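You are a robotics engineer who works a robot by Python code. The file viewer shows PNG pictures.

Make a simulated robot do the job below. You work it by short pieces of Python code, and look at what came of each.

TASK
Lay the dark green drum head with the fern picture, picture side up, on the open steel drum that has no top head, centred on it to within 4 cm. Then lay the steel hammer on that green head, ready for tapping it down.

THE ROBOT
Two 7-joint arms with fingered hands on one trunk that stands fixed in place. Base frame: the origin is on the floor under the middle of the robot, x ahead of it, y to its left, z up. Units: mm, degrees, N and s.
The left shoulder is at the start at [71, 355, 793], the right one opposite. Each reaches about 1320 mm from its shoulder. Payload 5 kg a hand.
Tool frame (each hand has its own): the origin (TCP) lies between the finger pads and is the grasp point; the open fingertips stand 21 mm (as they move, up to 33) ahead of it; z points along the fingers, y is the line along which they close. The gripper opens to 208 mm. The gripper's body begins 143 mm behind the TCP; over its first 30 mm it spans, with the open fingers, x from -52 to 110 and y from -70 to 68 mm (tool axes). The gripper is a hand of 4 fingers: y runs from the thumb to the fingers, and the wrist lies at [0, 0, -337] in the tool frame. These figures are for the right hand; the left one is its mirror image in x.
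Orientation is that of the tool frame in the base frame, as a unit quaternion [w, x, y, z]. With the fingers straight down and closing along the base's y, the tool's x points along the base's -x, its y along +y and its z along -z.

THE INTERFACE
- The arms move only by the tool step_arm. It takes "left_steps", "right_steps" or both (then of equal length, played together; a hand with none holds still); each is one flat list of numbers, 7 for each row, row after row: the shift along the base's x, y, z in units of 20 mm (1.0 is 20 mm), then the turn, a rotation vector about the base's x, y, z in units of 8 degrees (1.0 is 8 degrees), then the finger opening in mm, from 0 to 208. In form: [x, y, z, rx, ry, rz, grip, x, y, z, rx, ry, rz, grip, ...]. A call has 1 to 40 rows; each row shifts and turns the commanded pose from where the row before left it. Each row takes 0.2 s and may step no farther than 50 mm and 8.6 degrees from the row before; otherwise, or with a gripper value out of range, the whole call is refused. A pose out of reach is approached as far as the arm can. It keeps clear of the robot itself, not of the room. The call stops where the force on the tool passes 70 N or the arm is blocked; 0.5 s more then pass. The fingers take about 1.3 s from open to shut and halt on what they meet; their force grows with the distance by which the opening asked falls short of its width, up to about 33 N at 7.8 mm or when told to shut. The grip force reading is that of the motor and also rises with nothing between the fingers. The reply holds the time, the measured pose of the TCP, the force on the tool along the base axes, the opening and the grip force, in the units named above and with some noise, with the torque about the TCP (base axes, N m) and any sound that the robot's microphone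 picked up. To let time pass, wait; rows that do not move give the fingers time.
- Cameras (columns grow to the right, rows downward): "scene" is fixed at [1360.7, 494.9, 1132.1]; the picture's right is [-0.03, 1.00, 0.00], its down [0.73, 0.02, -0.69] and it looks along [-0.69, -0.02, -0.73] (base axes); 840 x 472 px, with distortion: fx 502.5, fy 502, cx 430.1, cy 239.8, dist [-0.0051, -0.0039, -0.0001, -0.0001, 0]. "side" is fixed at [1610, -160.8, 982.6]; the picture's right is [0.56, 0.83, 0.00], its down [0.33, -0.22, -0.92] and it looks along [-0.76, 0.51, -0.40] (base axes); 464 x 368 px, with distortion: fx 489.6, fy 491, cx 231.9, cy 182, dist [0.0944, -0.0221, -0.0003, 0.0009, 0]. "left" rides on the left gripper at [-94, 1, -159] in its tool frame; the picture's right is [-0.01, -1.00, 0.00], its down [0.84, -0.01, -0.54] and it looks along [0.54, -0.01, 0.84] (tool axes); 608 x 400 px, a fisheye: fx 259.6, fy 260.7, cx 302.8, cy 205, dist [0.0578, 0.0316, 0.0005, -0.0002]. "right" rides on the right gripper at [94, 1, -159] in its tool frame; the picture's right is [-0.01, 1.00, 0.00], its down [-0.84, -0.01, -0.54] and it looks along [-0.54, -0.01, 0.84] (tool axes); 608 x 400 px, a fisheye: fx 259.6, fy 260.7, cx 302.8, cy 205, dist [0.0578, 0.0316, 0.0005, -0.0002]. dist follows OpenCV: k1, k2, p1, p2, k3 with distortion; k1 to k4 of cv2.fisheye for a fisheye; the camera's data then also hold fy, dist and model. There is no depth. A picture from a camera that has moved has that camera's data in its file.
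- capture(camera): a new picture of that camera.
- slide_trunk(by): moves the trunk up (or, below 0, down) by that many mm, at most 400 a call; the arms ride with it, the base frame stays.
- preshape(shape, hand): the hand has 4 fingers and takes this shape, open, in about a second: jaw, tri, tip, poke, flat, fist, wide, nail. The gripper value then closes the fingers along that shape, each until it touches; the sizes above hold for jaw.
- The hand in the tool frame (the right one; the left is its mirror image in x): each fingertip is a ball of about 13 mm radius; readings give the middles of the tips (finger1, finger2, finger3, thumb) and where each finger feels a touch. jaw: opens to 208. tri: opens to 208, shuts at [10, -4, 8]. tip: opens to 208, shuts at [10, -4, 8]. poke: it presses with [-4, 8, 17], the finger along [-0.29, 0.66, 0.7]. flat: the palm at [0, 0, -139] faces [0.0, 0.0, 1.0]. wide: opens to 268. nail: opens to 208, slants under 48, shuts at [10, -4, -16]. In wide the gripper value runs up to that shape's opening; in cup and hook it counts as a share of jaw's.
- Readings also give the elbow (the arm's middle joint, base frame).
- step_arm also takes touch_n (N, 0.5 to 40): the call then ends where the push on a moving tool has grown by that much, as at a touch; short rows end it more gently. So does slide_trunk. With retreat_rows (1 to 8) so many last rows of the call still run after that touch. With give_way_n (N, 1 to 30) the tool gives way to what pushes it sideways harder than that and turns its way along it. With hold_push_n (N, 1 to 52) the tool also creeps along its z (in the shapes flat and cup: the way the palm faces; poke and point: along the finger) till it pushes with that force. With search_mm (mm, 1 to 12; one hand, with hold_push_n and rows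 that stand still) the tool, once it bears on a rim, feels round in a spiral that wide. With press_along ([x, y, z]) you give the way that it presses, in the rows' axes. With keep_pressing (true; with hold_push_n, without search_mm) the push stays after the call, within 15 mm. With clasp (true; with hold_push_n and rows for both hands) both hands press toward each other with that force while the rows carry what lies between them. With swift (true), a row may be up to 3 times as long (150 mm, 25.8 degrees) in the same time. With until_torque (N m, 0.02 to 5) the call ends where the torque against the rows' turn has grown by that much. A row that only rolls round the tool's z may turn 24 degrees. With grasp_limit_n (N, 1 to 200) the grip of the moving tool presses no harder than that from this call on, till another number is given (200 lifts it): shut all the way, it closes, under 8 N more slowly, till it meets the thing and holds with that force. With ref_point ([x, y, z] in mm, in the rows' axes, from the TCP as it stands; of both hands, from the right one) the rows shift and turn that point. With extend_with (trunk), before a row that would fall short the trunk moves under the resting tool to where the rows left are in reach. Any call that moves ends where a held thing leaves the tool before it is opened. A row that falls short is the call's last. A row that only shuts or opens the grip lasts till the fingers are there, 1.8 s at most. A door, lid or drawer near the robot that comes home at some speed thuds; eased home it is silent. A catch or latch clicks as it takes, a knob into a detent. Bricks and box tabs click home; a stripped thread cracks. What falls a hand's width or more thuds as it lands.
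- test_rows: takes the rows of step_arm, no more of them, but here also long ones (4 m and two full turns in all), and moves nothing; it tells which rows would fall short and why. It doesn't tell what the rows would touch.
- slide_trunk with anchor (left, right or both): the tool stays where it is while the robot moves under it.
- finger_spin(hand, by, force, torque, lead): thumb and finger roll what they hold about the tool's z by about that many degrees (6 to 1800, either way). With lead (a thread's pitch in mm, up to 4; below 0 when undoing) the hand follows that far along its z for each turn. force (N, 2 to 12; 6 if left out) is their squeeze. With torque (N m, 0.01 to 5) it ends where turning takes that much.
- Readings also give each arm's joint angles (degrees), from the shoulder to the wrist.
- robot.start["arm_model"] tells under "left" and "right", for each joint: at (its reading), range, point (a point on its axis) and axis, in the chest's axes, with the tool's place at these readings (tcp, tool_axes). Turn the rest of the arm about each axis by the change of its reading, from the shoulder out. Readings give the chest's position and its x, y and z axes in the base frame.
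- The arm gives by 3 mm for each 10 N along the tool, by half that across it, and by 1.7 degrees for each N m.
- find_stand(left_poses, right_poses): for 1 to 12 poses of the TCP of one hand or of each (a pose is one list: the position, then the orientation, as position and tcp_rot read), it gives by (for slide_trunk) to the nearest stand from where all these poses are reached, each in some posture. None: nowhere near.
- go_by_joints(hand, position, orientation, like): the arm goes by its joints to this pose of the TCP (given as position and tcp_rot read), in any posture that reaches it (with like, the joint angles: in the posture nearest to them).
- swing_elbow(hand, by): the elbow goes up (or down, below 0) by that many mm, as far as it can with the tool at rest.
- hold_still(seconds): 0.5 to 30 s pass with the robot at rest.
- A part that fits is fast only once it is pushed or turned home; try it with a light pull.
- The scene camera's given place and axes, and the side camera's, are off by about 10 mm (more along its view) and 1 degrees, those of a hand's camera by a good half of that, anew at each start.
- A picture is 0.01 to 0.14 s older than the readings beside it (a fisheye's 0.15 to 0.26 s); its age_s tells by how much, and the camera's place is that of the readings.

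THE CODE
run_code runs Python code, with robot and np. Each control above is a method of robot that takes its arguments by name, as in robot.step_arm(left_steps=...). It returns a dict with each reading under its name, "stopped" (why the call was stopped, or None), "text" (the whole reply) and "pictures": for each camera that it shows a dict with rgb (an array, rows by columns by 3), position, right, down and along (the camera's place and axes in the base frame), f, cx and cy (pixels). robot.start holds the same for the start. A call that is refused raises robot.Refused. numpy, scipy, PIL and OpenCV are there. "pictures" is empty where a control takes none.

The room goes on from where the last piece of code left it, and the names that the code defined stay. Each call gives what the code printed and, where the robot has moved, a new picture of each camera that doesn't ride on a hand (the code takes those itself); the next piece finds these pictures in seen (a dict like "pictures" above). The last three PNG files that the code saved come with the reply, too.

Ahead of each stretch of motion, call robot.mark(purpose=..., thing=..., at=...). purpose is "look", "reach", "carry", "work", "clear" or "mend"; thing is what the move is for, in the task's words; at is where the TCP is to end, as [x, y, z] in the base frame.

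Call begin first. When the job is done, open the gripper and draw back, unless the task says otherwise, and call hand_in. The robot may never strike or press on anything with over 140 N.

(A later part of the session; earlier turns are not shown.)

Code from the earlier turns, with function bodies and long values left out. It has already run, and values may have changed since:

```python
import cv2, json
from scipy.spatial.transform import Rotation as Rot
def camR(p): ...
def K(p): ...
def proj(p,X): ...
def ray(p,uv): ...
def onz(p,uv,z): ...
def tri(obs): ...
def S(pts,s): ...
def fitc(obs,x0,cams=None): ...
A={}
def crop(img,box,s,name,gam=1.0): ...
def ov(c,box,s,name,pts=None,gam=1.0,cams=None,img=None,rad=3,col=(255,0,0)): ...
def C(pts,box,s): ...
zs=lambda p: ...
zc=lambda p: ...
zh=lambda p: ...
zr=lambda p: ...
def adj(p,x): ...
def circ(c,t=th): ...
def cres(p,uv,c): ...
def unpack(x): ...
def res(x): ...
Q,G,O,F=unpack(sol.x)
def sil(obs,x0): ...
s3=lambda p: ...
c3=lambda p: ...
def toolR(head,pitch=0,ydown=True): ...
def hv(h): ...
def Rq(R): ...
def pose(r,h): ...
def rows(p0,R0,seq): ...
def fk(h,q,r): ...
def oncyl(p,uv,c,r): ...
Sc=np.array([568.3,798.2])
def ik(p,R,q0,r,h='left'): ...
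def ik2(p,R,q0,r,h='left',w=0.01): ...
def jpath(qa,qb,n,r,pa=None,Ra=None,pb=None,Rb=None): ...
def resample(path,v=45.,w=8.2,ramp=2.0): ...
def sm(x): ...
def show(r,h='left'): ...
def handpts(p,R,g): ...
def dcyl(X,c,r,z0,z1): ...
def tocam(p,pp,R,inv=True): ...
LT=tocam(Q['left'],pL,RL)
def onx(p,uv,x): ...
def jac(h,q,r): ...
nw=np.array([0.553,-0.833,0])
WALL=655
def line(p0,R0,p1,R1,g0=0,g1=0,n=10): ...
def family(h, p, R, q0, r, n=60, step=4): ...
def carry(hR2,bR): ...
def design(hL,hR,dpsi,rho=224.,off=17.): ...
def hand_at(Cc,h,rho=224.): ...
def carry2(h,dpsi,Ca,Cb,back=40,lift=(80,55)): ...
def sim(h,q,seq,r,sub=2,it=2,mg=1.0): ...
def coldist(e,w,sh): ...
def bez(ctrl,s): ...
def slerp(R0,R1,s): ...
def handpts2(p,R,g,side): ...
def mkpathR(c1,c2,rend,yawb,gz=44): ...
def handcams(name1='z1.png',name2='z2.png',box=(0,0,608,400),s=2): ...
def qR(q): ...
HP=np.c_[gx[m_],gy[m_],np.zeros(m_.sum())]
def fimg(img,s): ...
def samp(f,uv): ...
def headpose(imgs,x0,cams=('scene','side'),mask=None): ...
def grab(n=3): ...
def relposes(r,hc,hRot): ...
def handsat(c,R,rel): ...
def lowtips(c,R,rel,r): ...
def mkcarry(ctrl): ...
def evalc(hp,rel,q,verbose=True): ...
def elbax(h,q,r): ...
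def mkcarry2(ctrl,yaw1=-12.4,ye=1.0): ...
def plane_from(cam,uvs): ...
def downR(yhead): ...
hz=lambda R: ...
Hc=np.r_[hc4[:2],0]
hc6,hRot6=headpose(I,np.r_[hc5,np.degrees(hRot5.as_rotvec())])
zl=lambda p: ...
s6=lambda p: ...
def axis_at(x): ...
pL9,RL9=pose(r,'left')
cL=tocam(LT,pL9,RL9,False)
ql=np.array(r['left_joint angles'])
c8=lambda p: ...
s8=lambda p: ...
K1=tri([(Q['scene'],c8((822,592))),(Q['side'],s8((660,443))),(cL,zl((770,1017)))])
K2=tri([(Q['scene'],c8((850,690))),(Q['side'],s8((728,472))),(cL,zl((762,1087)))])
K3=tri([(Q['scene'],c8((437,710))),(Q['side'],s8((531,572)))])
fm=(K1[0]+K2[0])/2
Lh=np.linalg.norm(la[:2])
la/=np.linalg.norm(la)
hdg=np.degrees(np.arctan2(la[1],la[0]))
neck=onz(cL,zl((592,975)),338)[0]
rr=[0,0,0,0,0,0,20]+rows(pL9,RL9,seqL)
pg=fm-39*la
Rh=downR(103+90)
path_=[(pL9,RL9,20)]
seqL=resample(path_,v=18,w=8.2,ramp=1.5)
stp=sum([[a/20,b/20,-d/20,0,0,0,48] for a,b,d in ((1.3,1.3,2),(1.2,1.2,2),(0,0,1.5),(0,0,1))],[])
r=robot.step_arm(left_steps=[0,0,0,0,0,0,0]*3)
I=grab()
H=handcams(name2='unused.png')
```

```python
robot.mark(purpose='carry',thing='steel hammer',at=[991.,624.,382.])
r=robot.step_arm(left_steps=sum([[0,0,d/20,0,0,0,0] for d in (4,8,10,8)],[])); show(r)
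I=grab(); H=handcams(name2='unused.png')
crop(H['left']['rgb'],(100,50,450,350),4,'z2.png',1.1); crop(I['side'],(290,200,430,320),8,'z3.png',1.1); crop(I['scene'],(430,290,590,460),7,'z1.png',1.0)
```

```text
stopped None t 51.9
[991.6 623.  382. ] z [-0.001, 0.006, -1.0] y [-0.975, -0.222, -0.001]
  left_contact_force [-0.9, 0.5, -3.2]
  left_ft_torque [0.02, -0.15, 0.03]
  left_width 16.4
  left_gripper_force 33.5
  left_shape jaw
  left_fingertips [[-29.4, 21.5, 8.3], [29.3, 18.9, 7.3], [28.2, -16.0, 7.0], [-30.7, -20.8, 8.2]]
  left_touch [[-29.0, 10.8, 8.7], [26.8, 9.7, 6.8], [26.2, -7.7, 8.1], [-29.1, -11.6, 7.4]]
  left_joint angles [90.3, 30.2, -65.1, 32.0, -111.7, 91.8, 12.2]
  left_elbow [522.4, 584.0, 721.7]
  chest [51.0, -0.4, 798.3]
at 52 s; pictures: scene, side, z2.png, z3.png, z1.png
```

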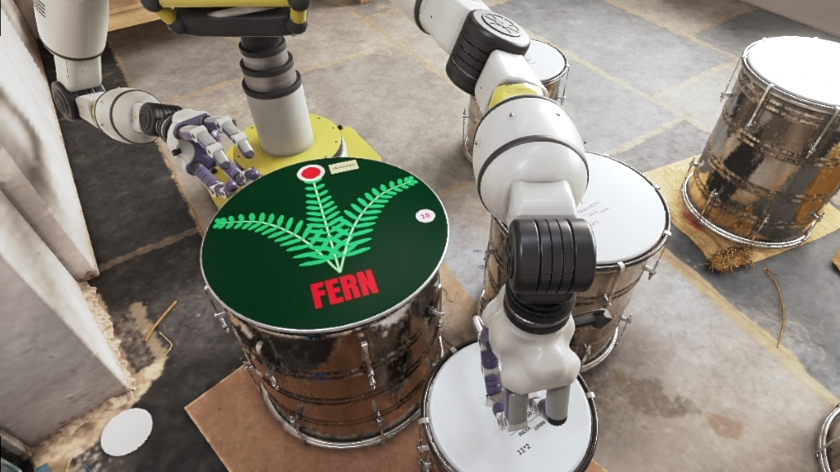

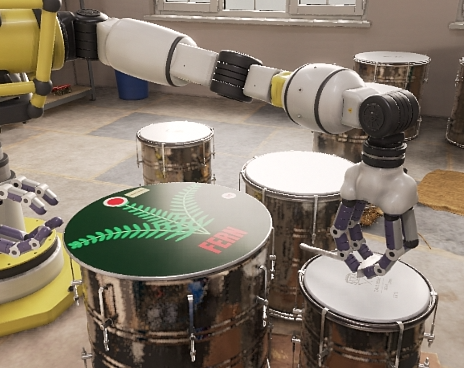

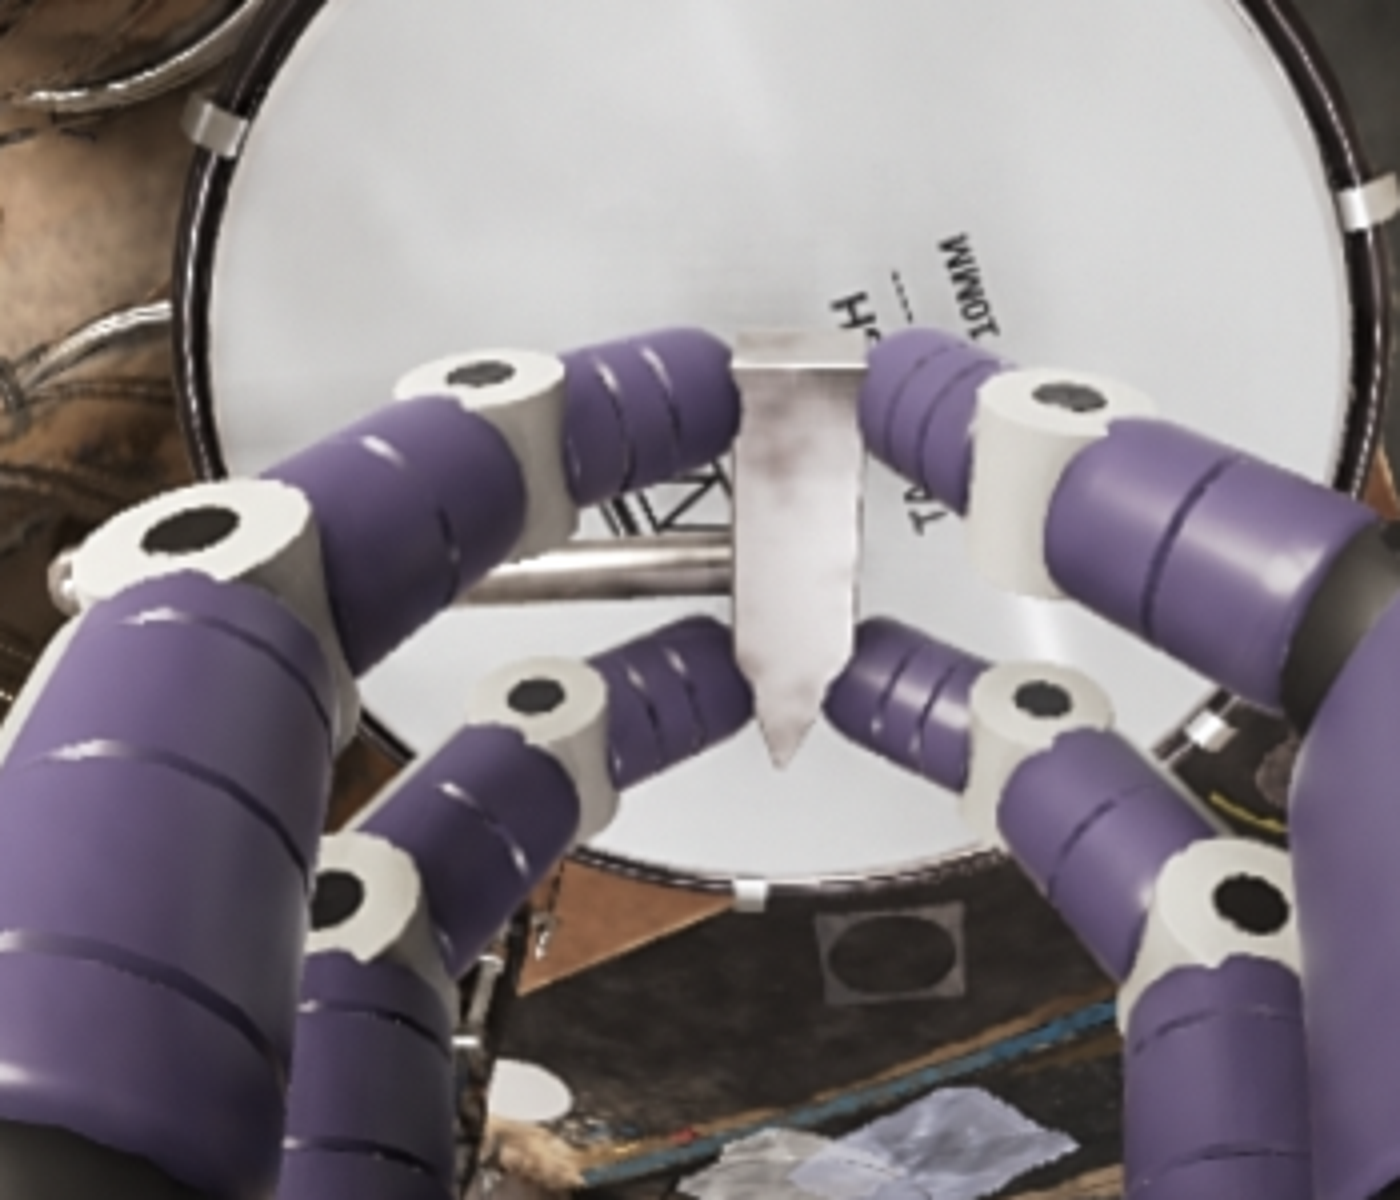

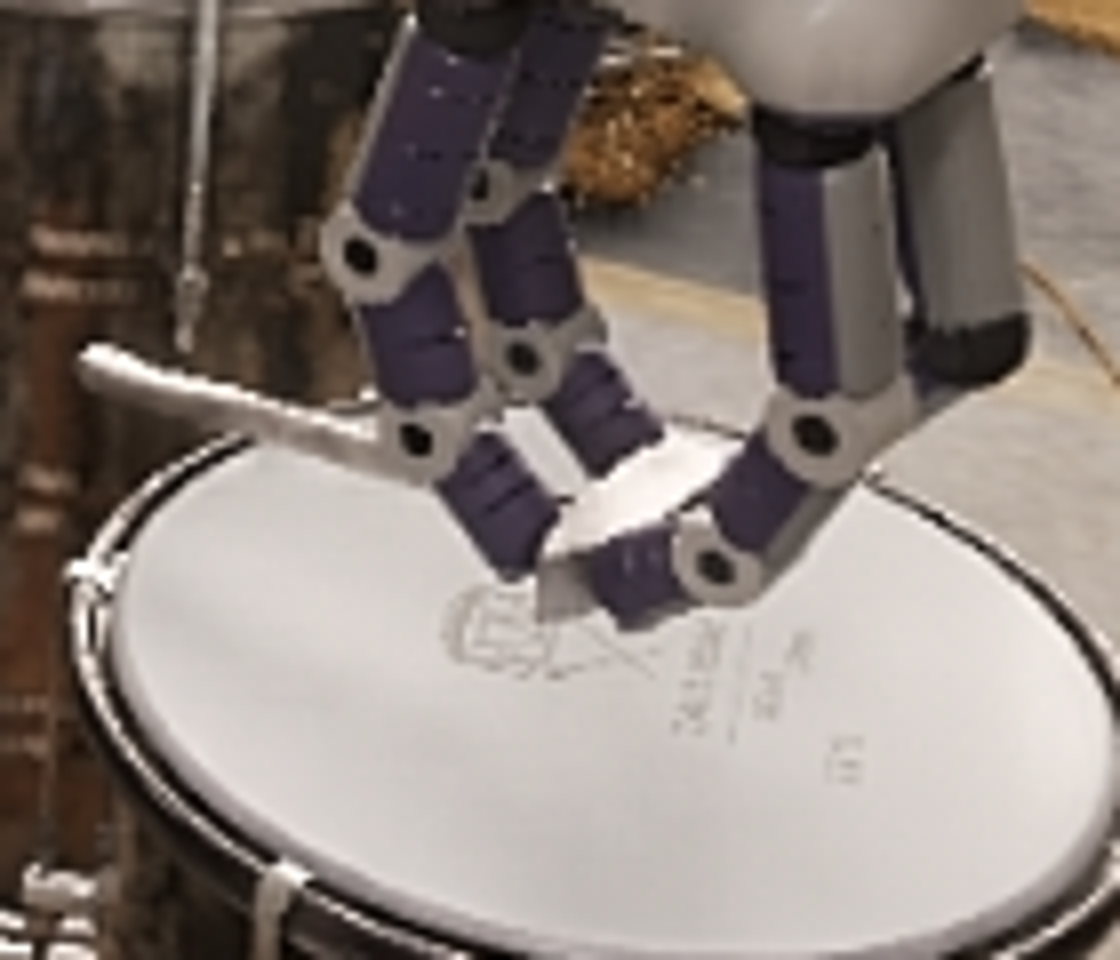

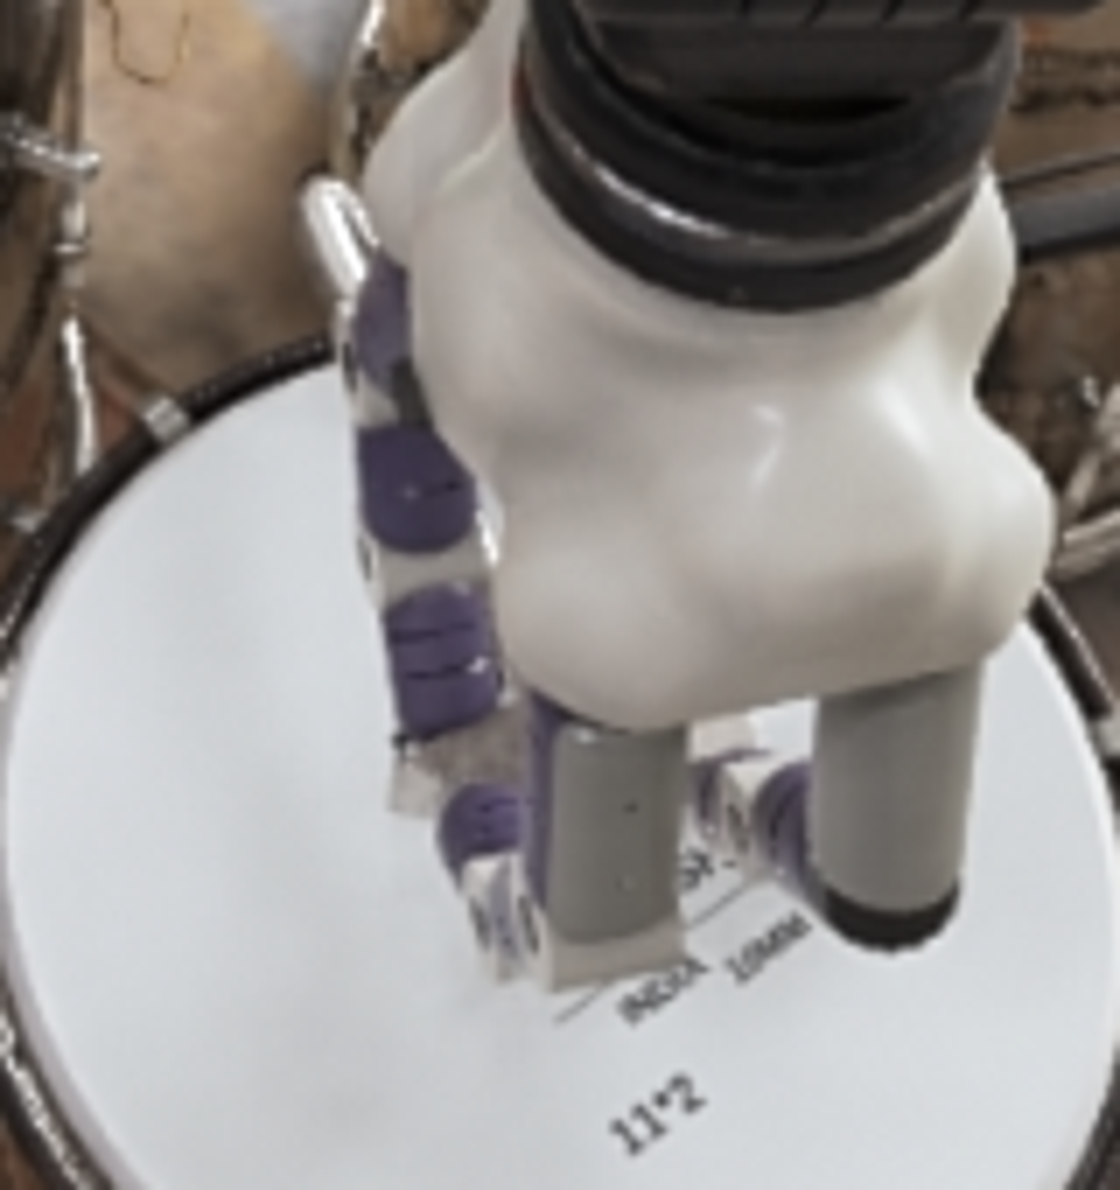

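```python
pA,RA=pose(r,'left'); ql=np.array(r['left_joint angles'])
nrm=hRot6.apply([0,0,1]); zs_=lambda xy: hc6[2]-(nrm[:2]@(np.array(xy)-hc6[:2]))/nrm[2]
tgt=np.array([755,310,zs_([755,310])+25.5]); Rt=Rot.from_rotvec(np.cross([0,0,1],nrm))*downR(188)
end=tgt+[0,0,9]
path_=[(bez([pA,pA+[-10,0,130],[950,570,590],[790,350,560],end+[0,0,60],end],s),slerp(RA,Rt,sm(s)),0) for s in np.linspace(0,1,81)]
seqL=resample(path_,v=34,w=5,ramp=3)
oo=sim('left',ql,seqL,r,sub=1)
ham=np.array([[0,0,26],[45,0,26],[-40,0,26],[10,90,28],[15,172,30]])
cl_=[int(min(dcyl(R.apply(ham)+p,Hc,233,0,450),dcyl(R.apply(ham)+p,Sc,192,0,423))) for p,R,g in seqL]
print(tgt,cl_,[x[1].round().tolist() for x in oo[::3]],oo[-1][0])
rr=rows(pA,RA,seqL); t=robot.test_rows(left_steps=rr)['text']; print(t.split('\n')[0])
if 'every row is in reach' in t and min(cl_[:-3])>25 and min(x[1][2] for x in oo)>600:
    robot.mark(purpose='carry',thing='steel hammer',at=[float(v) for v in tgt])
    r=robot.step_arm(left_steps=rr); show(r); print(end)
    I=grab(); H=handcams(name2='z3.png')
    crop(I['side'],(50,110,300,300),5,'z2.png',1.0)
```

```text
[755.  310.  476.4] [84, 83, 78, 68, 52, 40, 44, 55, 63, 67, 70, 70, 68, 63, 55, 42, 22, 6, 1] [[521.0, 585.0, 721.0], [509.0, 612.0, 744.0], [487.0, 648.0, 749.0], [472.0, 666.0, 739.0], [468.0, 668.0, 723.0], [470.0, 659.0, 699.0], [465.0, 659.0, 678.0]] [  82.8   40.2  -60.9  101.4 -102.7  108.1   63.3]
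every row is in reach
stopped None t 56.1
[753.2 311.6 485.5] z [0.012, 0.005, -1.0] y [-0.99, -0.141, -0.013]
  left_contact_force [0.3, 0.1, -3.6]
  left_ft_torque [0.02, -0.11, -0.02]
  left_width 16.4
  left_gripper_force 32.9
  left_shape jaw
  left_fingertips [[-29.4, 21.5, 8.3], [28.4, 19.2, 7.1], [28.2, -16.0, 7.0], [-30.7, -20.8, 8.2]]
  left_touch [[-28.6, 11.4, 7.6], [26.8, 10.3, 7.1], [26.8, -8.8, 8.0], [-29.8, -12.5, 7.3]]
  left_joint angles [93.9, 43.2, -76.2, 101.0, -94.8, 99.3, 64.9]
  left_elbow [464.0, 676.2, 748.9]
  chest [51.0, -0.4, 798.3]
[755.  310.  485.4]
at 56 s; pictures: scene, side, z1.png, z3.png, z2.png
```

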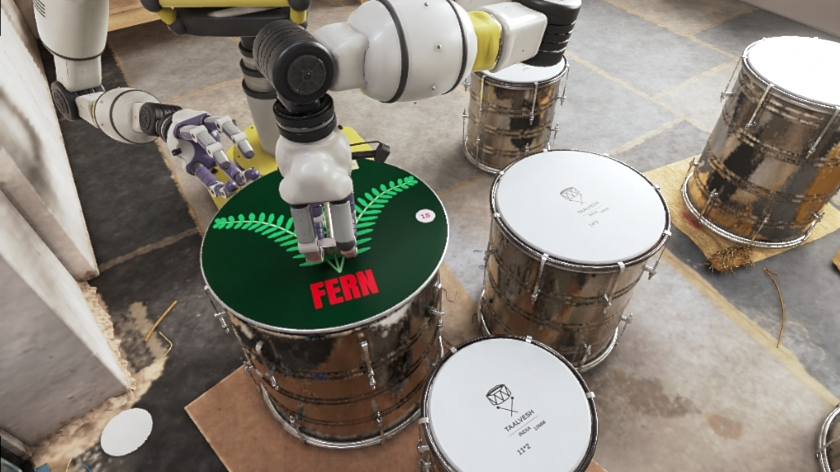

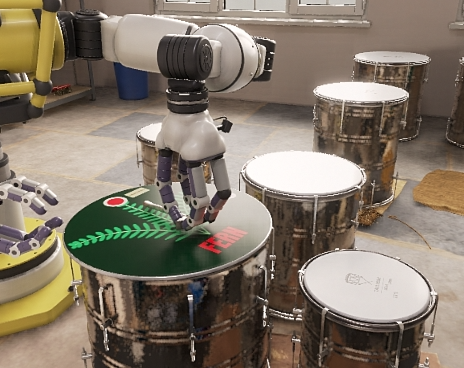

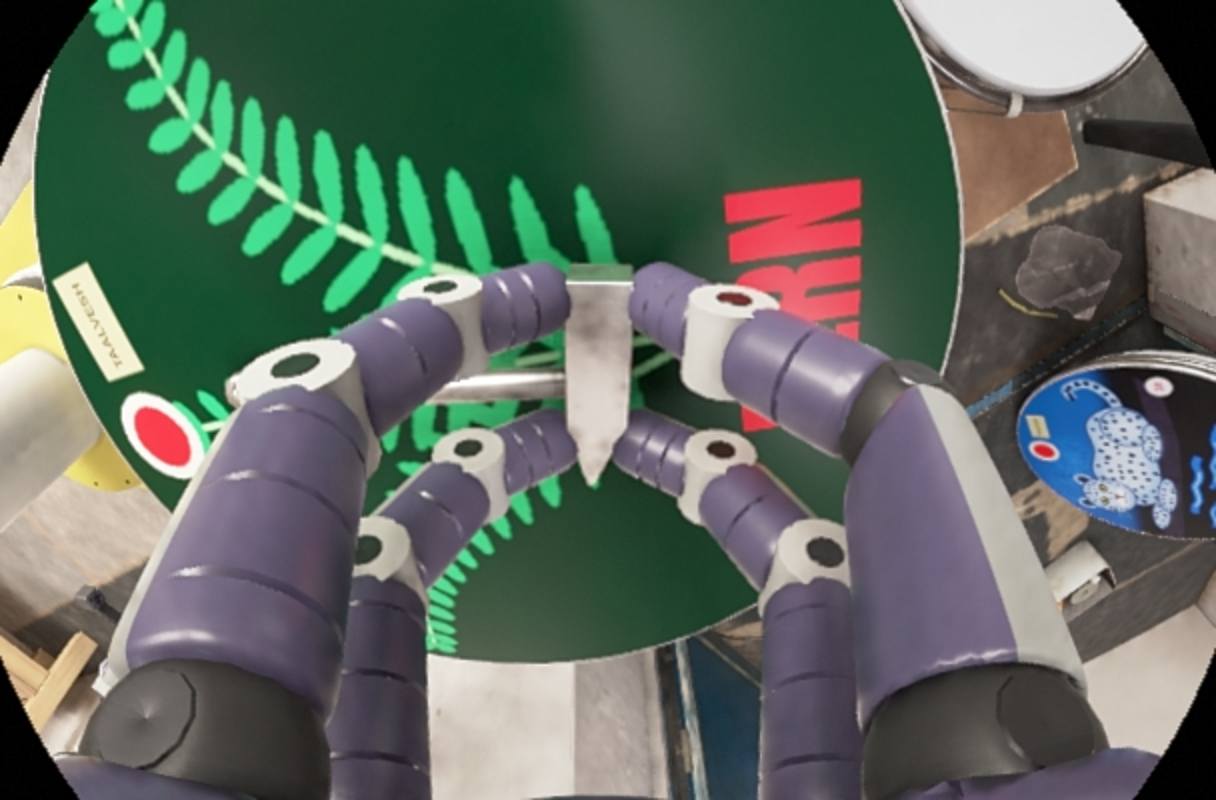

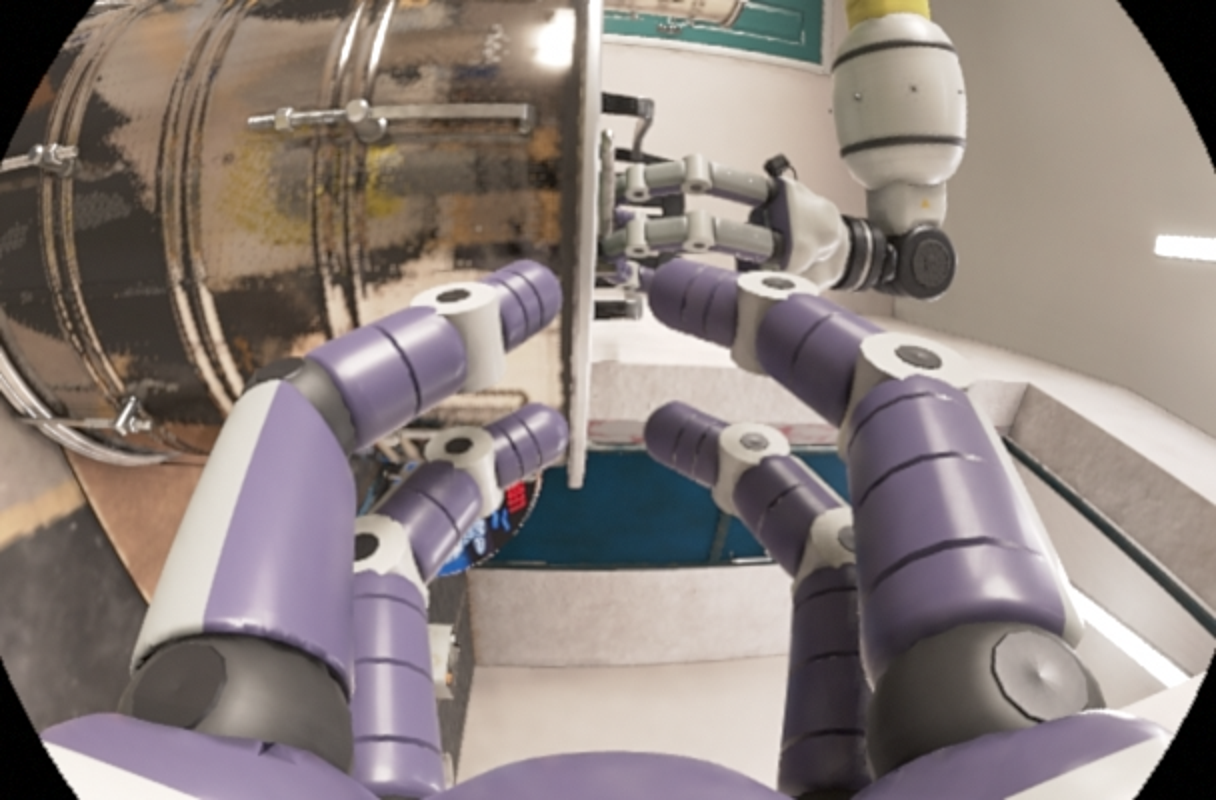

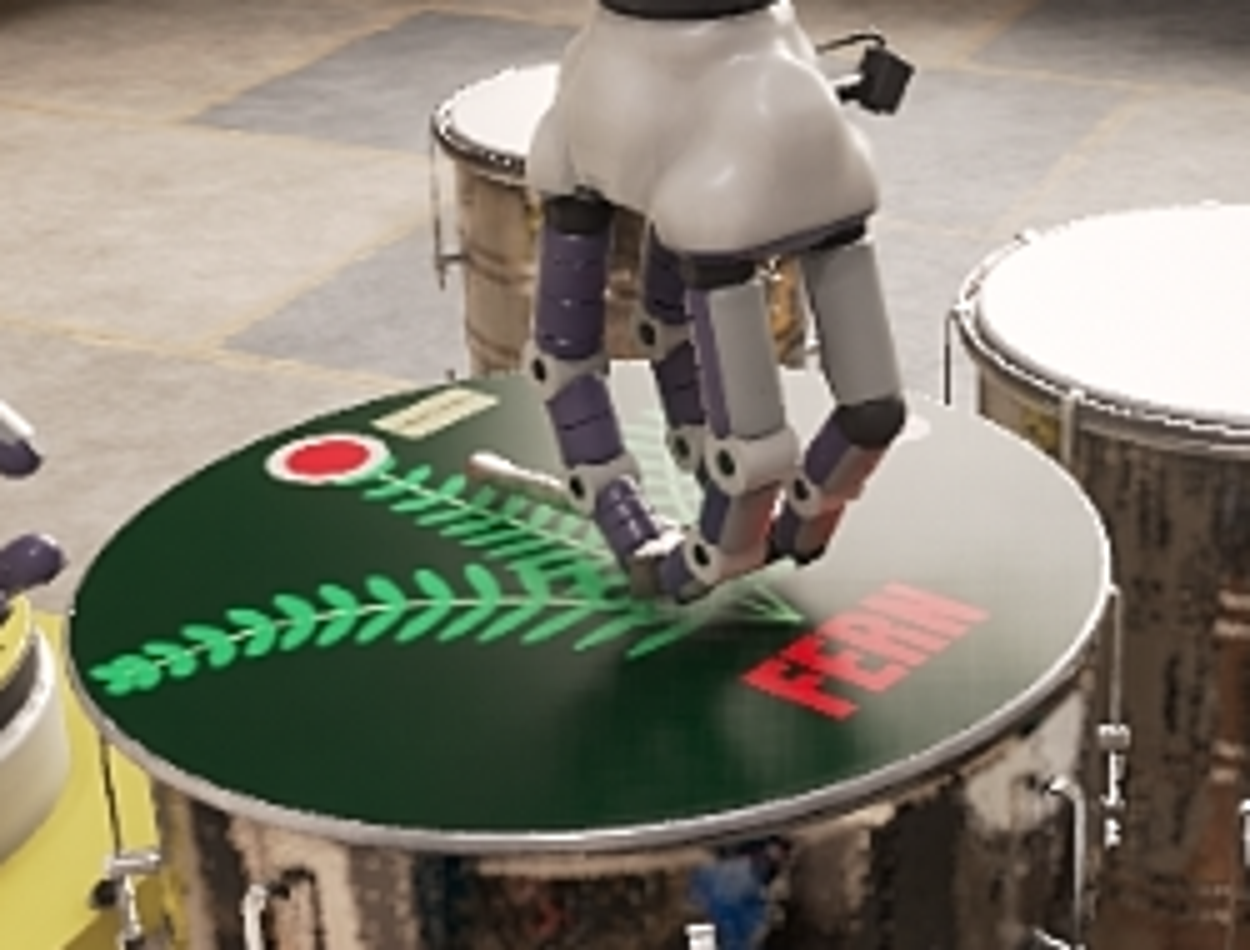

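```python
robot.mark(purpose='carry',thing='steel hammer',at=[float(v) for v in tgt])
r=robot.step_arm(left_steps=sum([[0,0,-d/20,0,0,0,0] for d in (4,3,2,1.5,1.5,1)],[]),touch_n=3); show(r)
```

```text
stopped stopped in row 6 (left hand): the force on the tool changed by as much as was asked; the commanded pose now lies on the row's line, as far along as the tool got t 57.7
[753.9 311.7 478.2] z [0.008, 0.003, -1.0] y [-0.99, -0.14, -0.009]
  left_contact_force [-0.4, -0.3, -2.3]
  left_ft_torque [-0.04, 0.04, 0.0]
  left_width 16.4
  left_gripper_force 32.8
  left_shape jaw
  left_fingertips [[-28.6, 19.7, 8.0], [28.4, 19.2, 7.1], [28.2, -16.0, 7.0], [-28.7, -21.6, 7.1]]
  left_touch [[-29.2, 11.4, 7.8], [26.7, 10.0, 7.8], [26.4, -8.9, 7.8], [-29.7, -11.9, 8.3]]
  left_joint angles [93.6, 43.2, -77.1, 100.8, -95.0, 98.3, 64.6]
  left_elbow [463.5, 678.0, 748.6]
  chest [50.6, -0.0, 800.4]
at 58 s; pictures: scene, side
```

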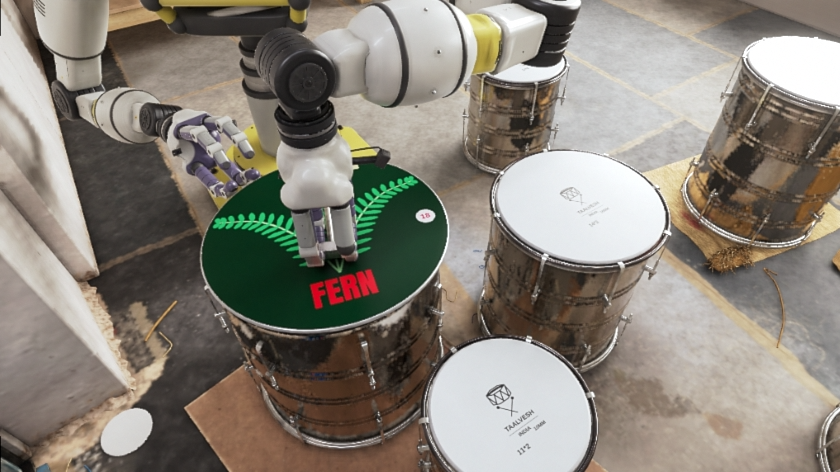

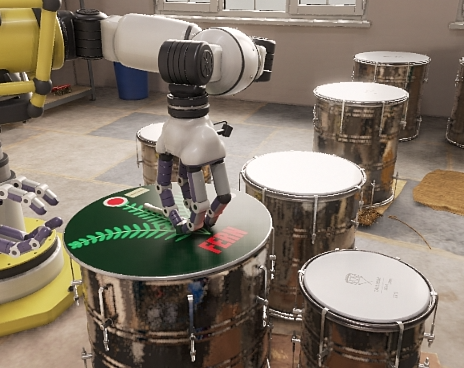

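```python
pB,RB=pose(r,'left'); pr,Rr=pose(r,'right')
p1=pB+[0,0,-1.5]; end=p1+[-10,45,140]
up_=resample([(bez([p1,p1+[0,0,90],end],s),RB,44+26*sm((s-.3)/.7)) for s in np.linspace(0,1,31)],v=34,ramp=2)
seqL=[(p1,RB,0),(p1,RB,44)]+up_
seqR=[(pr,Rr,30)]*2+[(pr+np.array([-32,-22,0])*sm((i+1)/len(up_)),Rr,30) for i in range(len(up_))]
o3=sim('right',r['right_joint angles'],seqR,r,sub=1); print(o3[-1][0],round(WALL-o3[-1][1]@nw))
kw=dict(left_steps=rows(pB,RB,seqL),right_steps=rows(pr,Rr,seqR))
t=robot.test_rows(**kw)['text']; print(t.split('\n')[0])
if 'every row is in reach' in t and WALL-o3[-1][1]@nw>130:
    robot.mark(purpose='clear',thing='steel hammer',at=[float(v) for v in end])
    r=robot.step_arm(**kw); print(r['stopped'],r['text']); print('wall',WALL-np.array(r['right_elbow'])@nw)
    I=grab(); H=handcams(name2='unused.png')
    crop(I['side'],(50,130,300,320),5,'z2.png',1.0); crop(I['scene'],(185,135,475,400),5,'z3.png',0.8); crop(H['left']['rgb'],(0,0,608,400),2,'z1.png',0.9)
```

```text
[ -2.6  32.2 -46.2 136.7 -21.6 -11.3  26.6] 160
every row is in reach
None time_s: 62.1
left_position: [744.9, 355.7, 613.8]
left_tcp_rot: [-0.008, 0.755, -0.655, 0.005]
left_contact_force: [0.8, -0.4, 0.5]
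left_ft_torque: [-0.03, 0.02, -0.02]
left_width: 69.5
left_gripper_force: 0.1
left_shape: jaw
left_fingertips: [[-28.9, 47.3, 9.1], [29.5, 47.2, 8.8], [29.4, -46.7, 8.3], [-30.2, -46.7, 8.2]]
left_joint angles: [107.2, 46.9, -79.8, 100.2, -84.5, 103.0, 62.2]
left_elbow: [442.8, 702.6, 835.7]
right_position: [469.2, 35.7, 448.9]
right_tcp_rot: [0.278, 0.208, 0.653, 0.673]
right_contact_force: [-0.2, -0.4, 0.4]
right_ft_torque: [0.04, -0.01, -0.02]
right_width: 30.8
right_gripper_force: 0.1
right_shape: jaw
right_fingertips: [[28.4, 28.5, 7.7], [-29.3, 28.2, 8.7], [-29.1, -27.9, 9.2], [30.7, -26.8, 8.5]]
right_joint angles: [-2.7, 32.1, -46.2, 136.9, -21.5, -11.4, 26.4]
right_elbow: [-12.3, -604.9, 355.6]
left joints allow a turn about the tool's z of: [230.0, -110.0]
right joints allow a turn about the tool's z of: [260.0, -280.0]
trunk travel left (down, up): [-178.0, 443.0]
chest position: [50.7, -0.1, 800.0]
chest axes: [[0.9795, 0.0, -0.2014], [0.0, 1.0, 0.0], [0.2014, 0.0, 0.9795]]
wall 157.92020000000002
at 62 s; pictures: scene, side, z2.png, z3.png, z1.png
```

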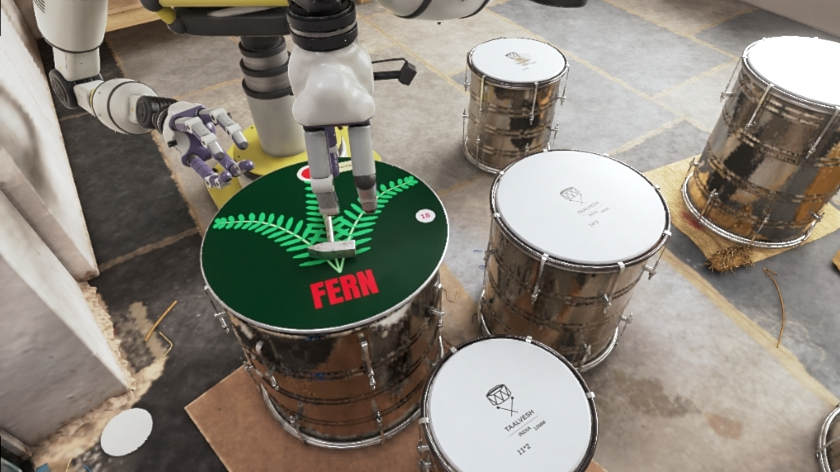

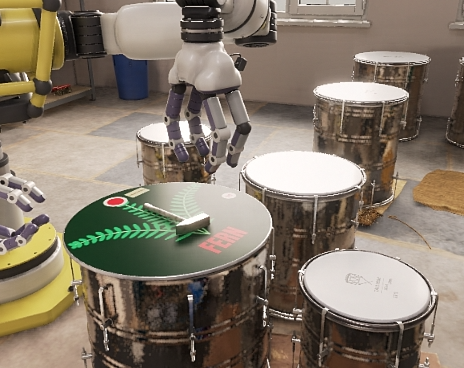

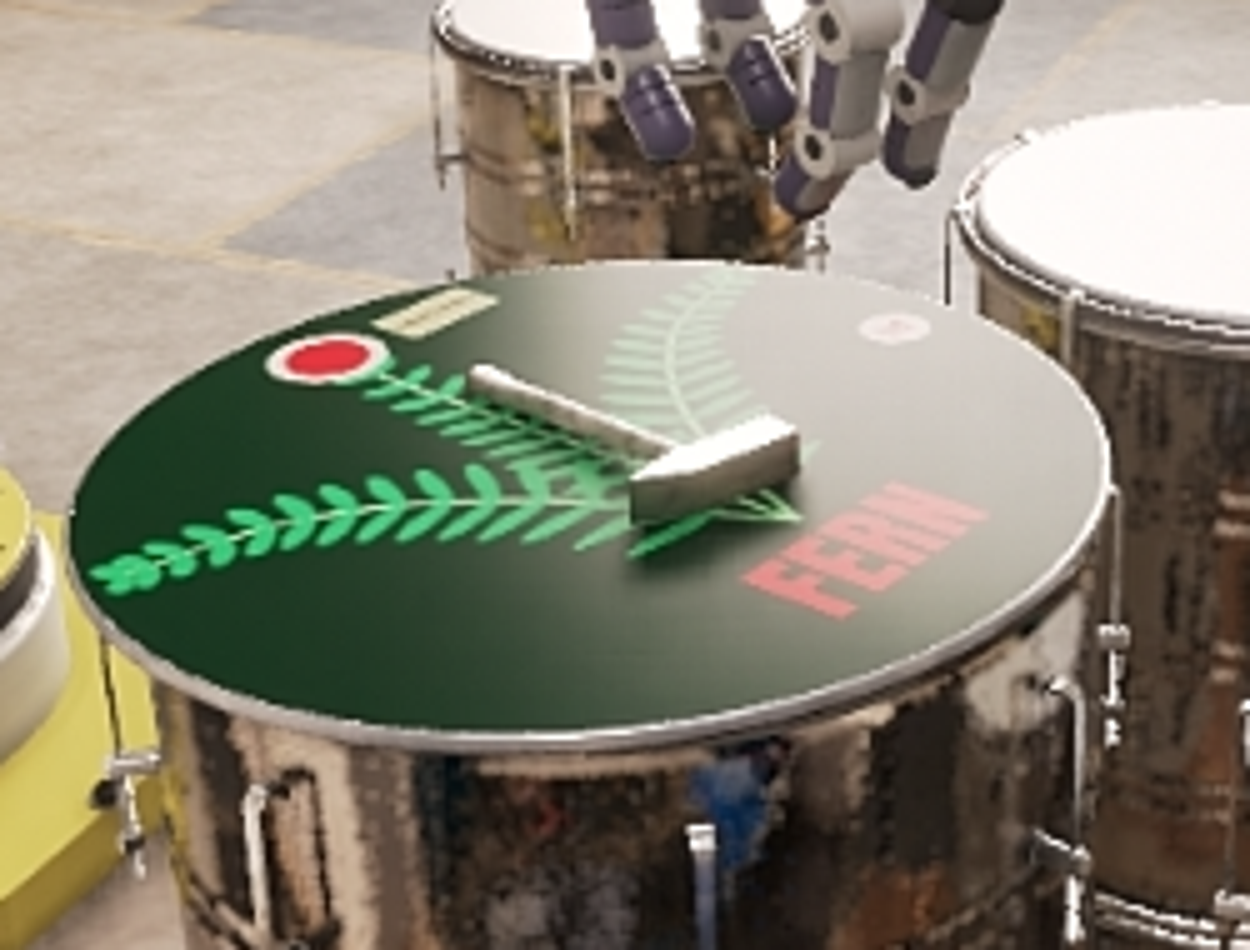

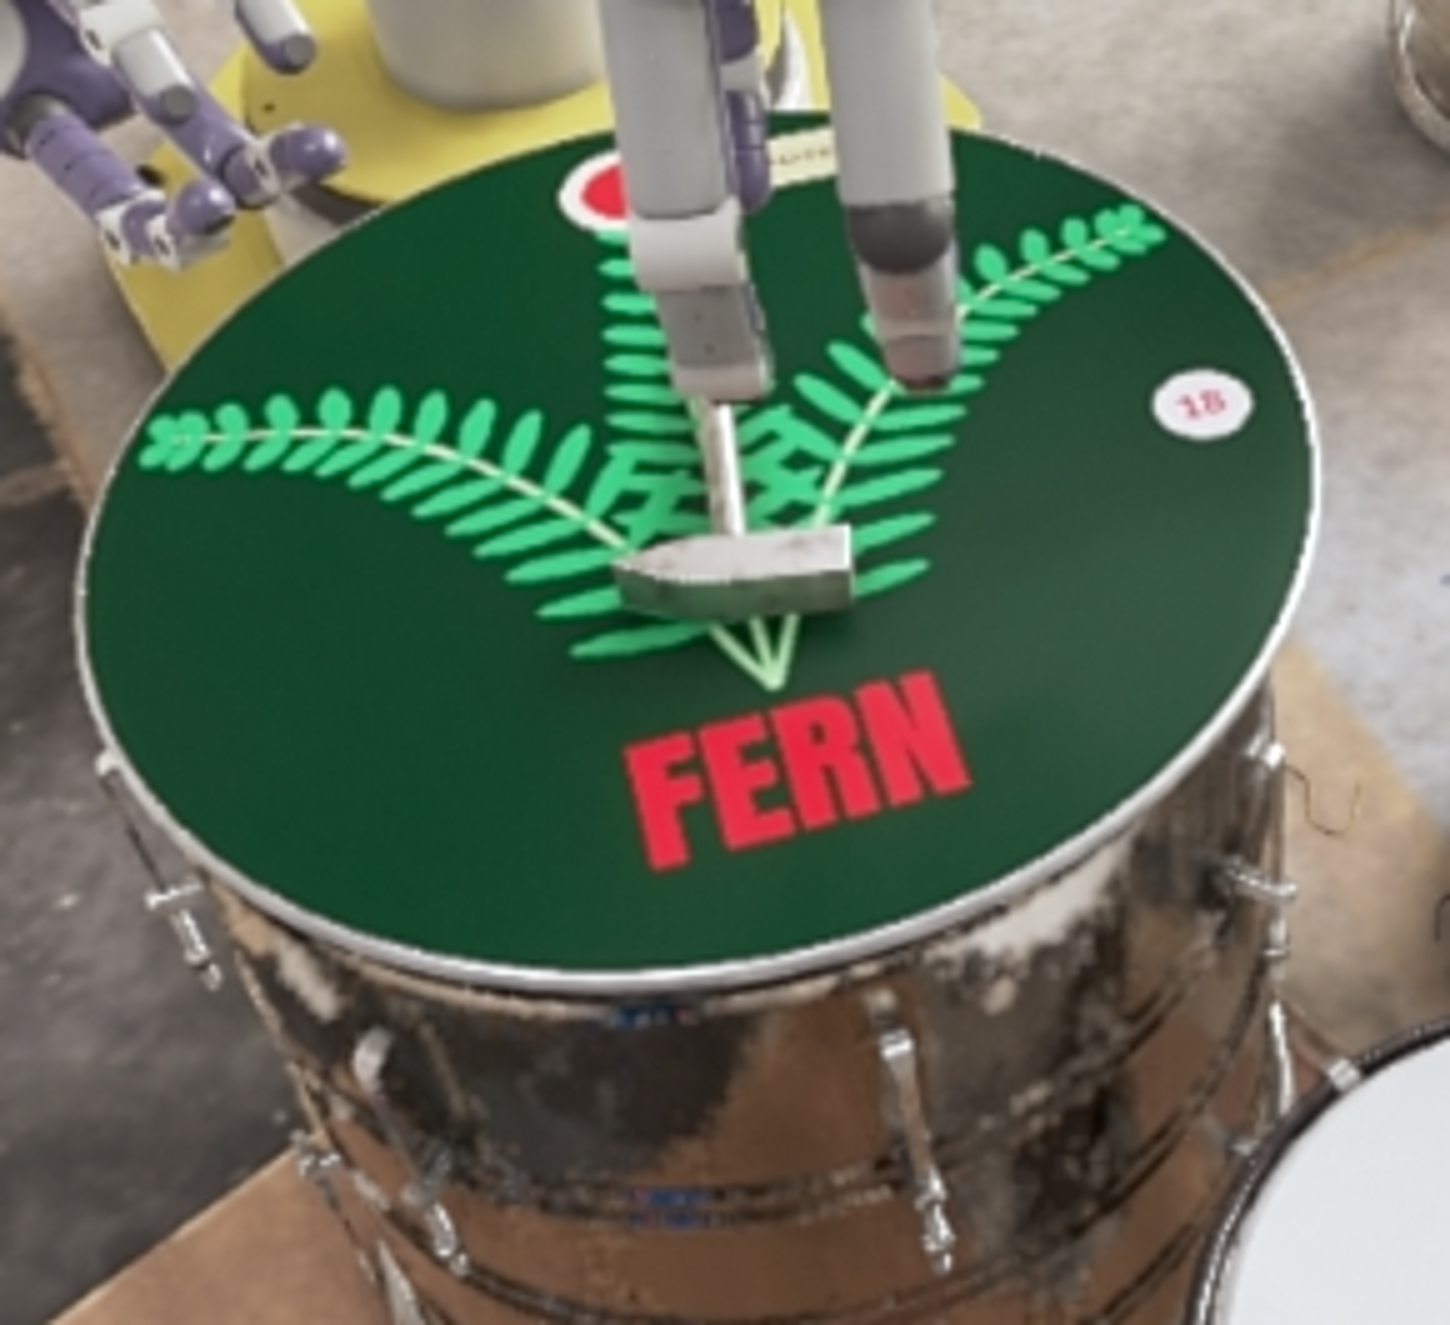

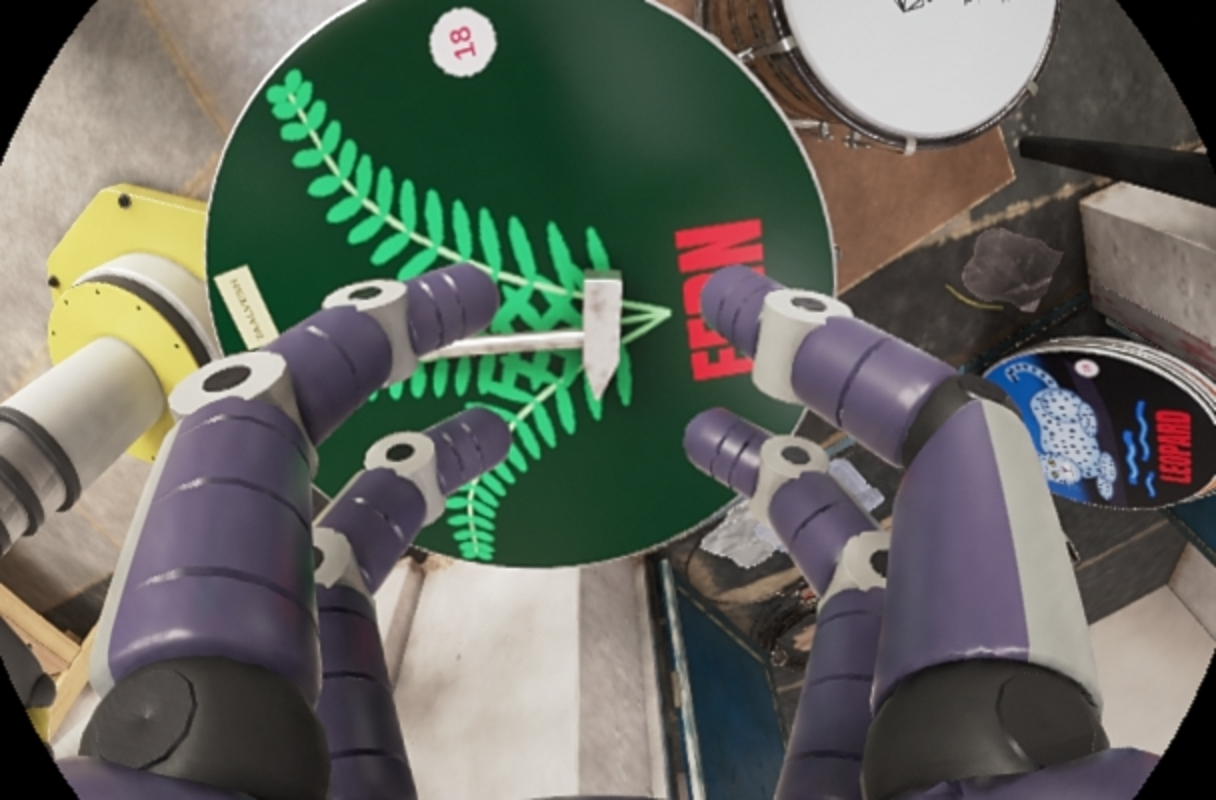

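```python
I0=I
r=robot.hold_still(seconds=2); I=grab()
print('change at hammer',np.abs(I['scene']-I0['scene'])[215:265,300:365].mean())
mask=~((np.abs(hRot6.apply(HP)[:,1]-25)<75)&(hRot6.apply(HP)[:,0]<90))
hc7,hRot7=headpose(I,np.r_[hc6,np.degrees(hRot6.as_rotvec())],mask=mask); print('offset',hc7[:2]-O[:2],np.linalg.norm(hc7[:2]-O[:2]))
for nm,(x0,y0,x1,y1) in {'open drum':(250,350,410,450),'support':(485,295,620,335),'hammer drum':(520,440,600,472),'small drum':(465,40,570,130),'big drum':(700,60,840,240)}.items():
    a=A['scene'][y0:y1,x0:x1].mean(2); b=I['scene'][y0:y1,x0:x1].mean(2); print(nm,np.round(cv2.phaseCorrelate(a,b,cv2.createHanningWindow(a.shape[::-1],cv2.CV_64F))[0],1))
```

```text
change at hammer 0.5872820512820512
head centre [687.6 284.8 449.1] rotvec [  0.3  -1.2 -14.6] tilt 1.3 toward -175 res 0.81
offset [-26.4  -2.8] 26.566140250917144
open drum [0. 0.]
support [ 0.4 -0. ]
hammer drum [-0.1  0.1]
small drum [ 0.3 -0.3]
big drum [-0.   0.1]
at 64 s; pictures: scene, side
```

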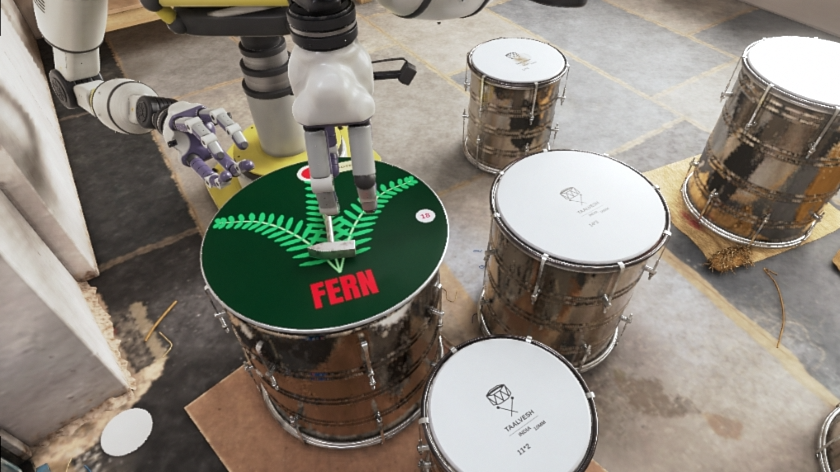

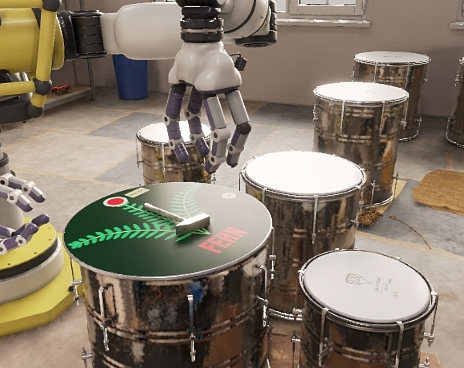

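Request:
hand_in()

```text
Handed in.
```

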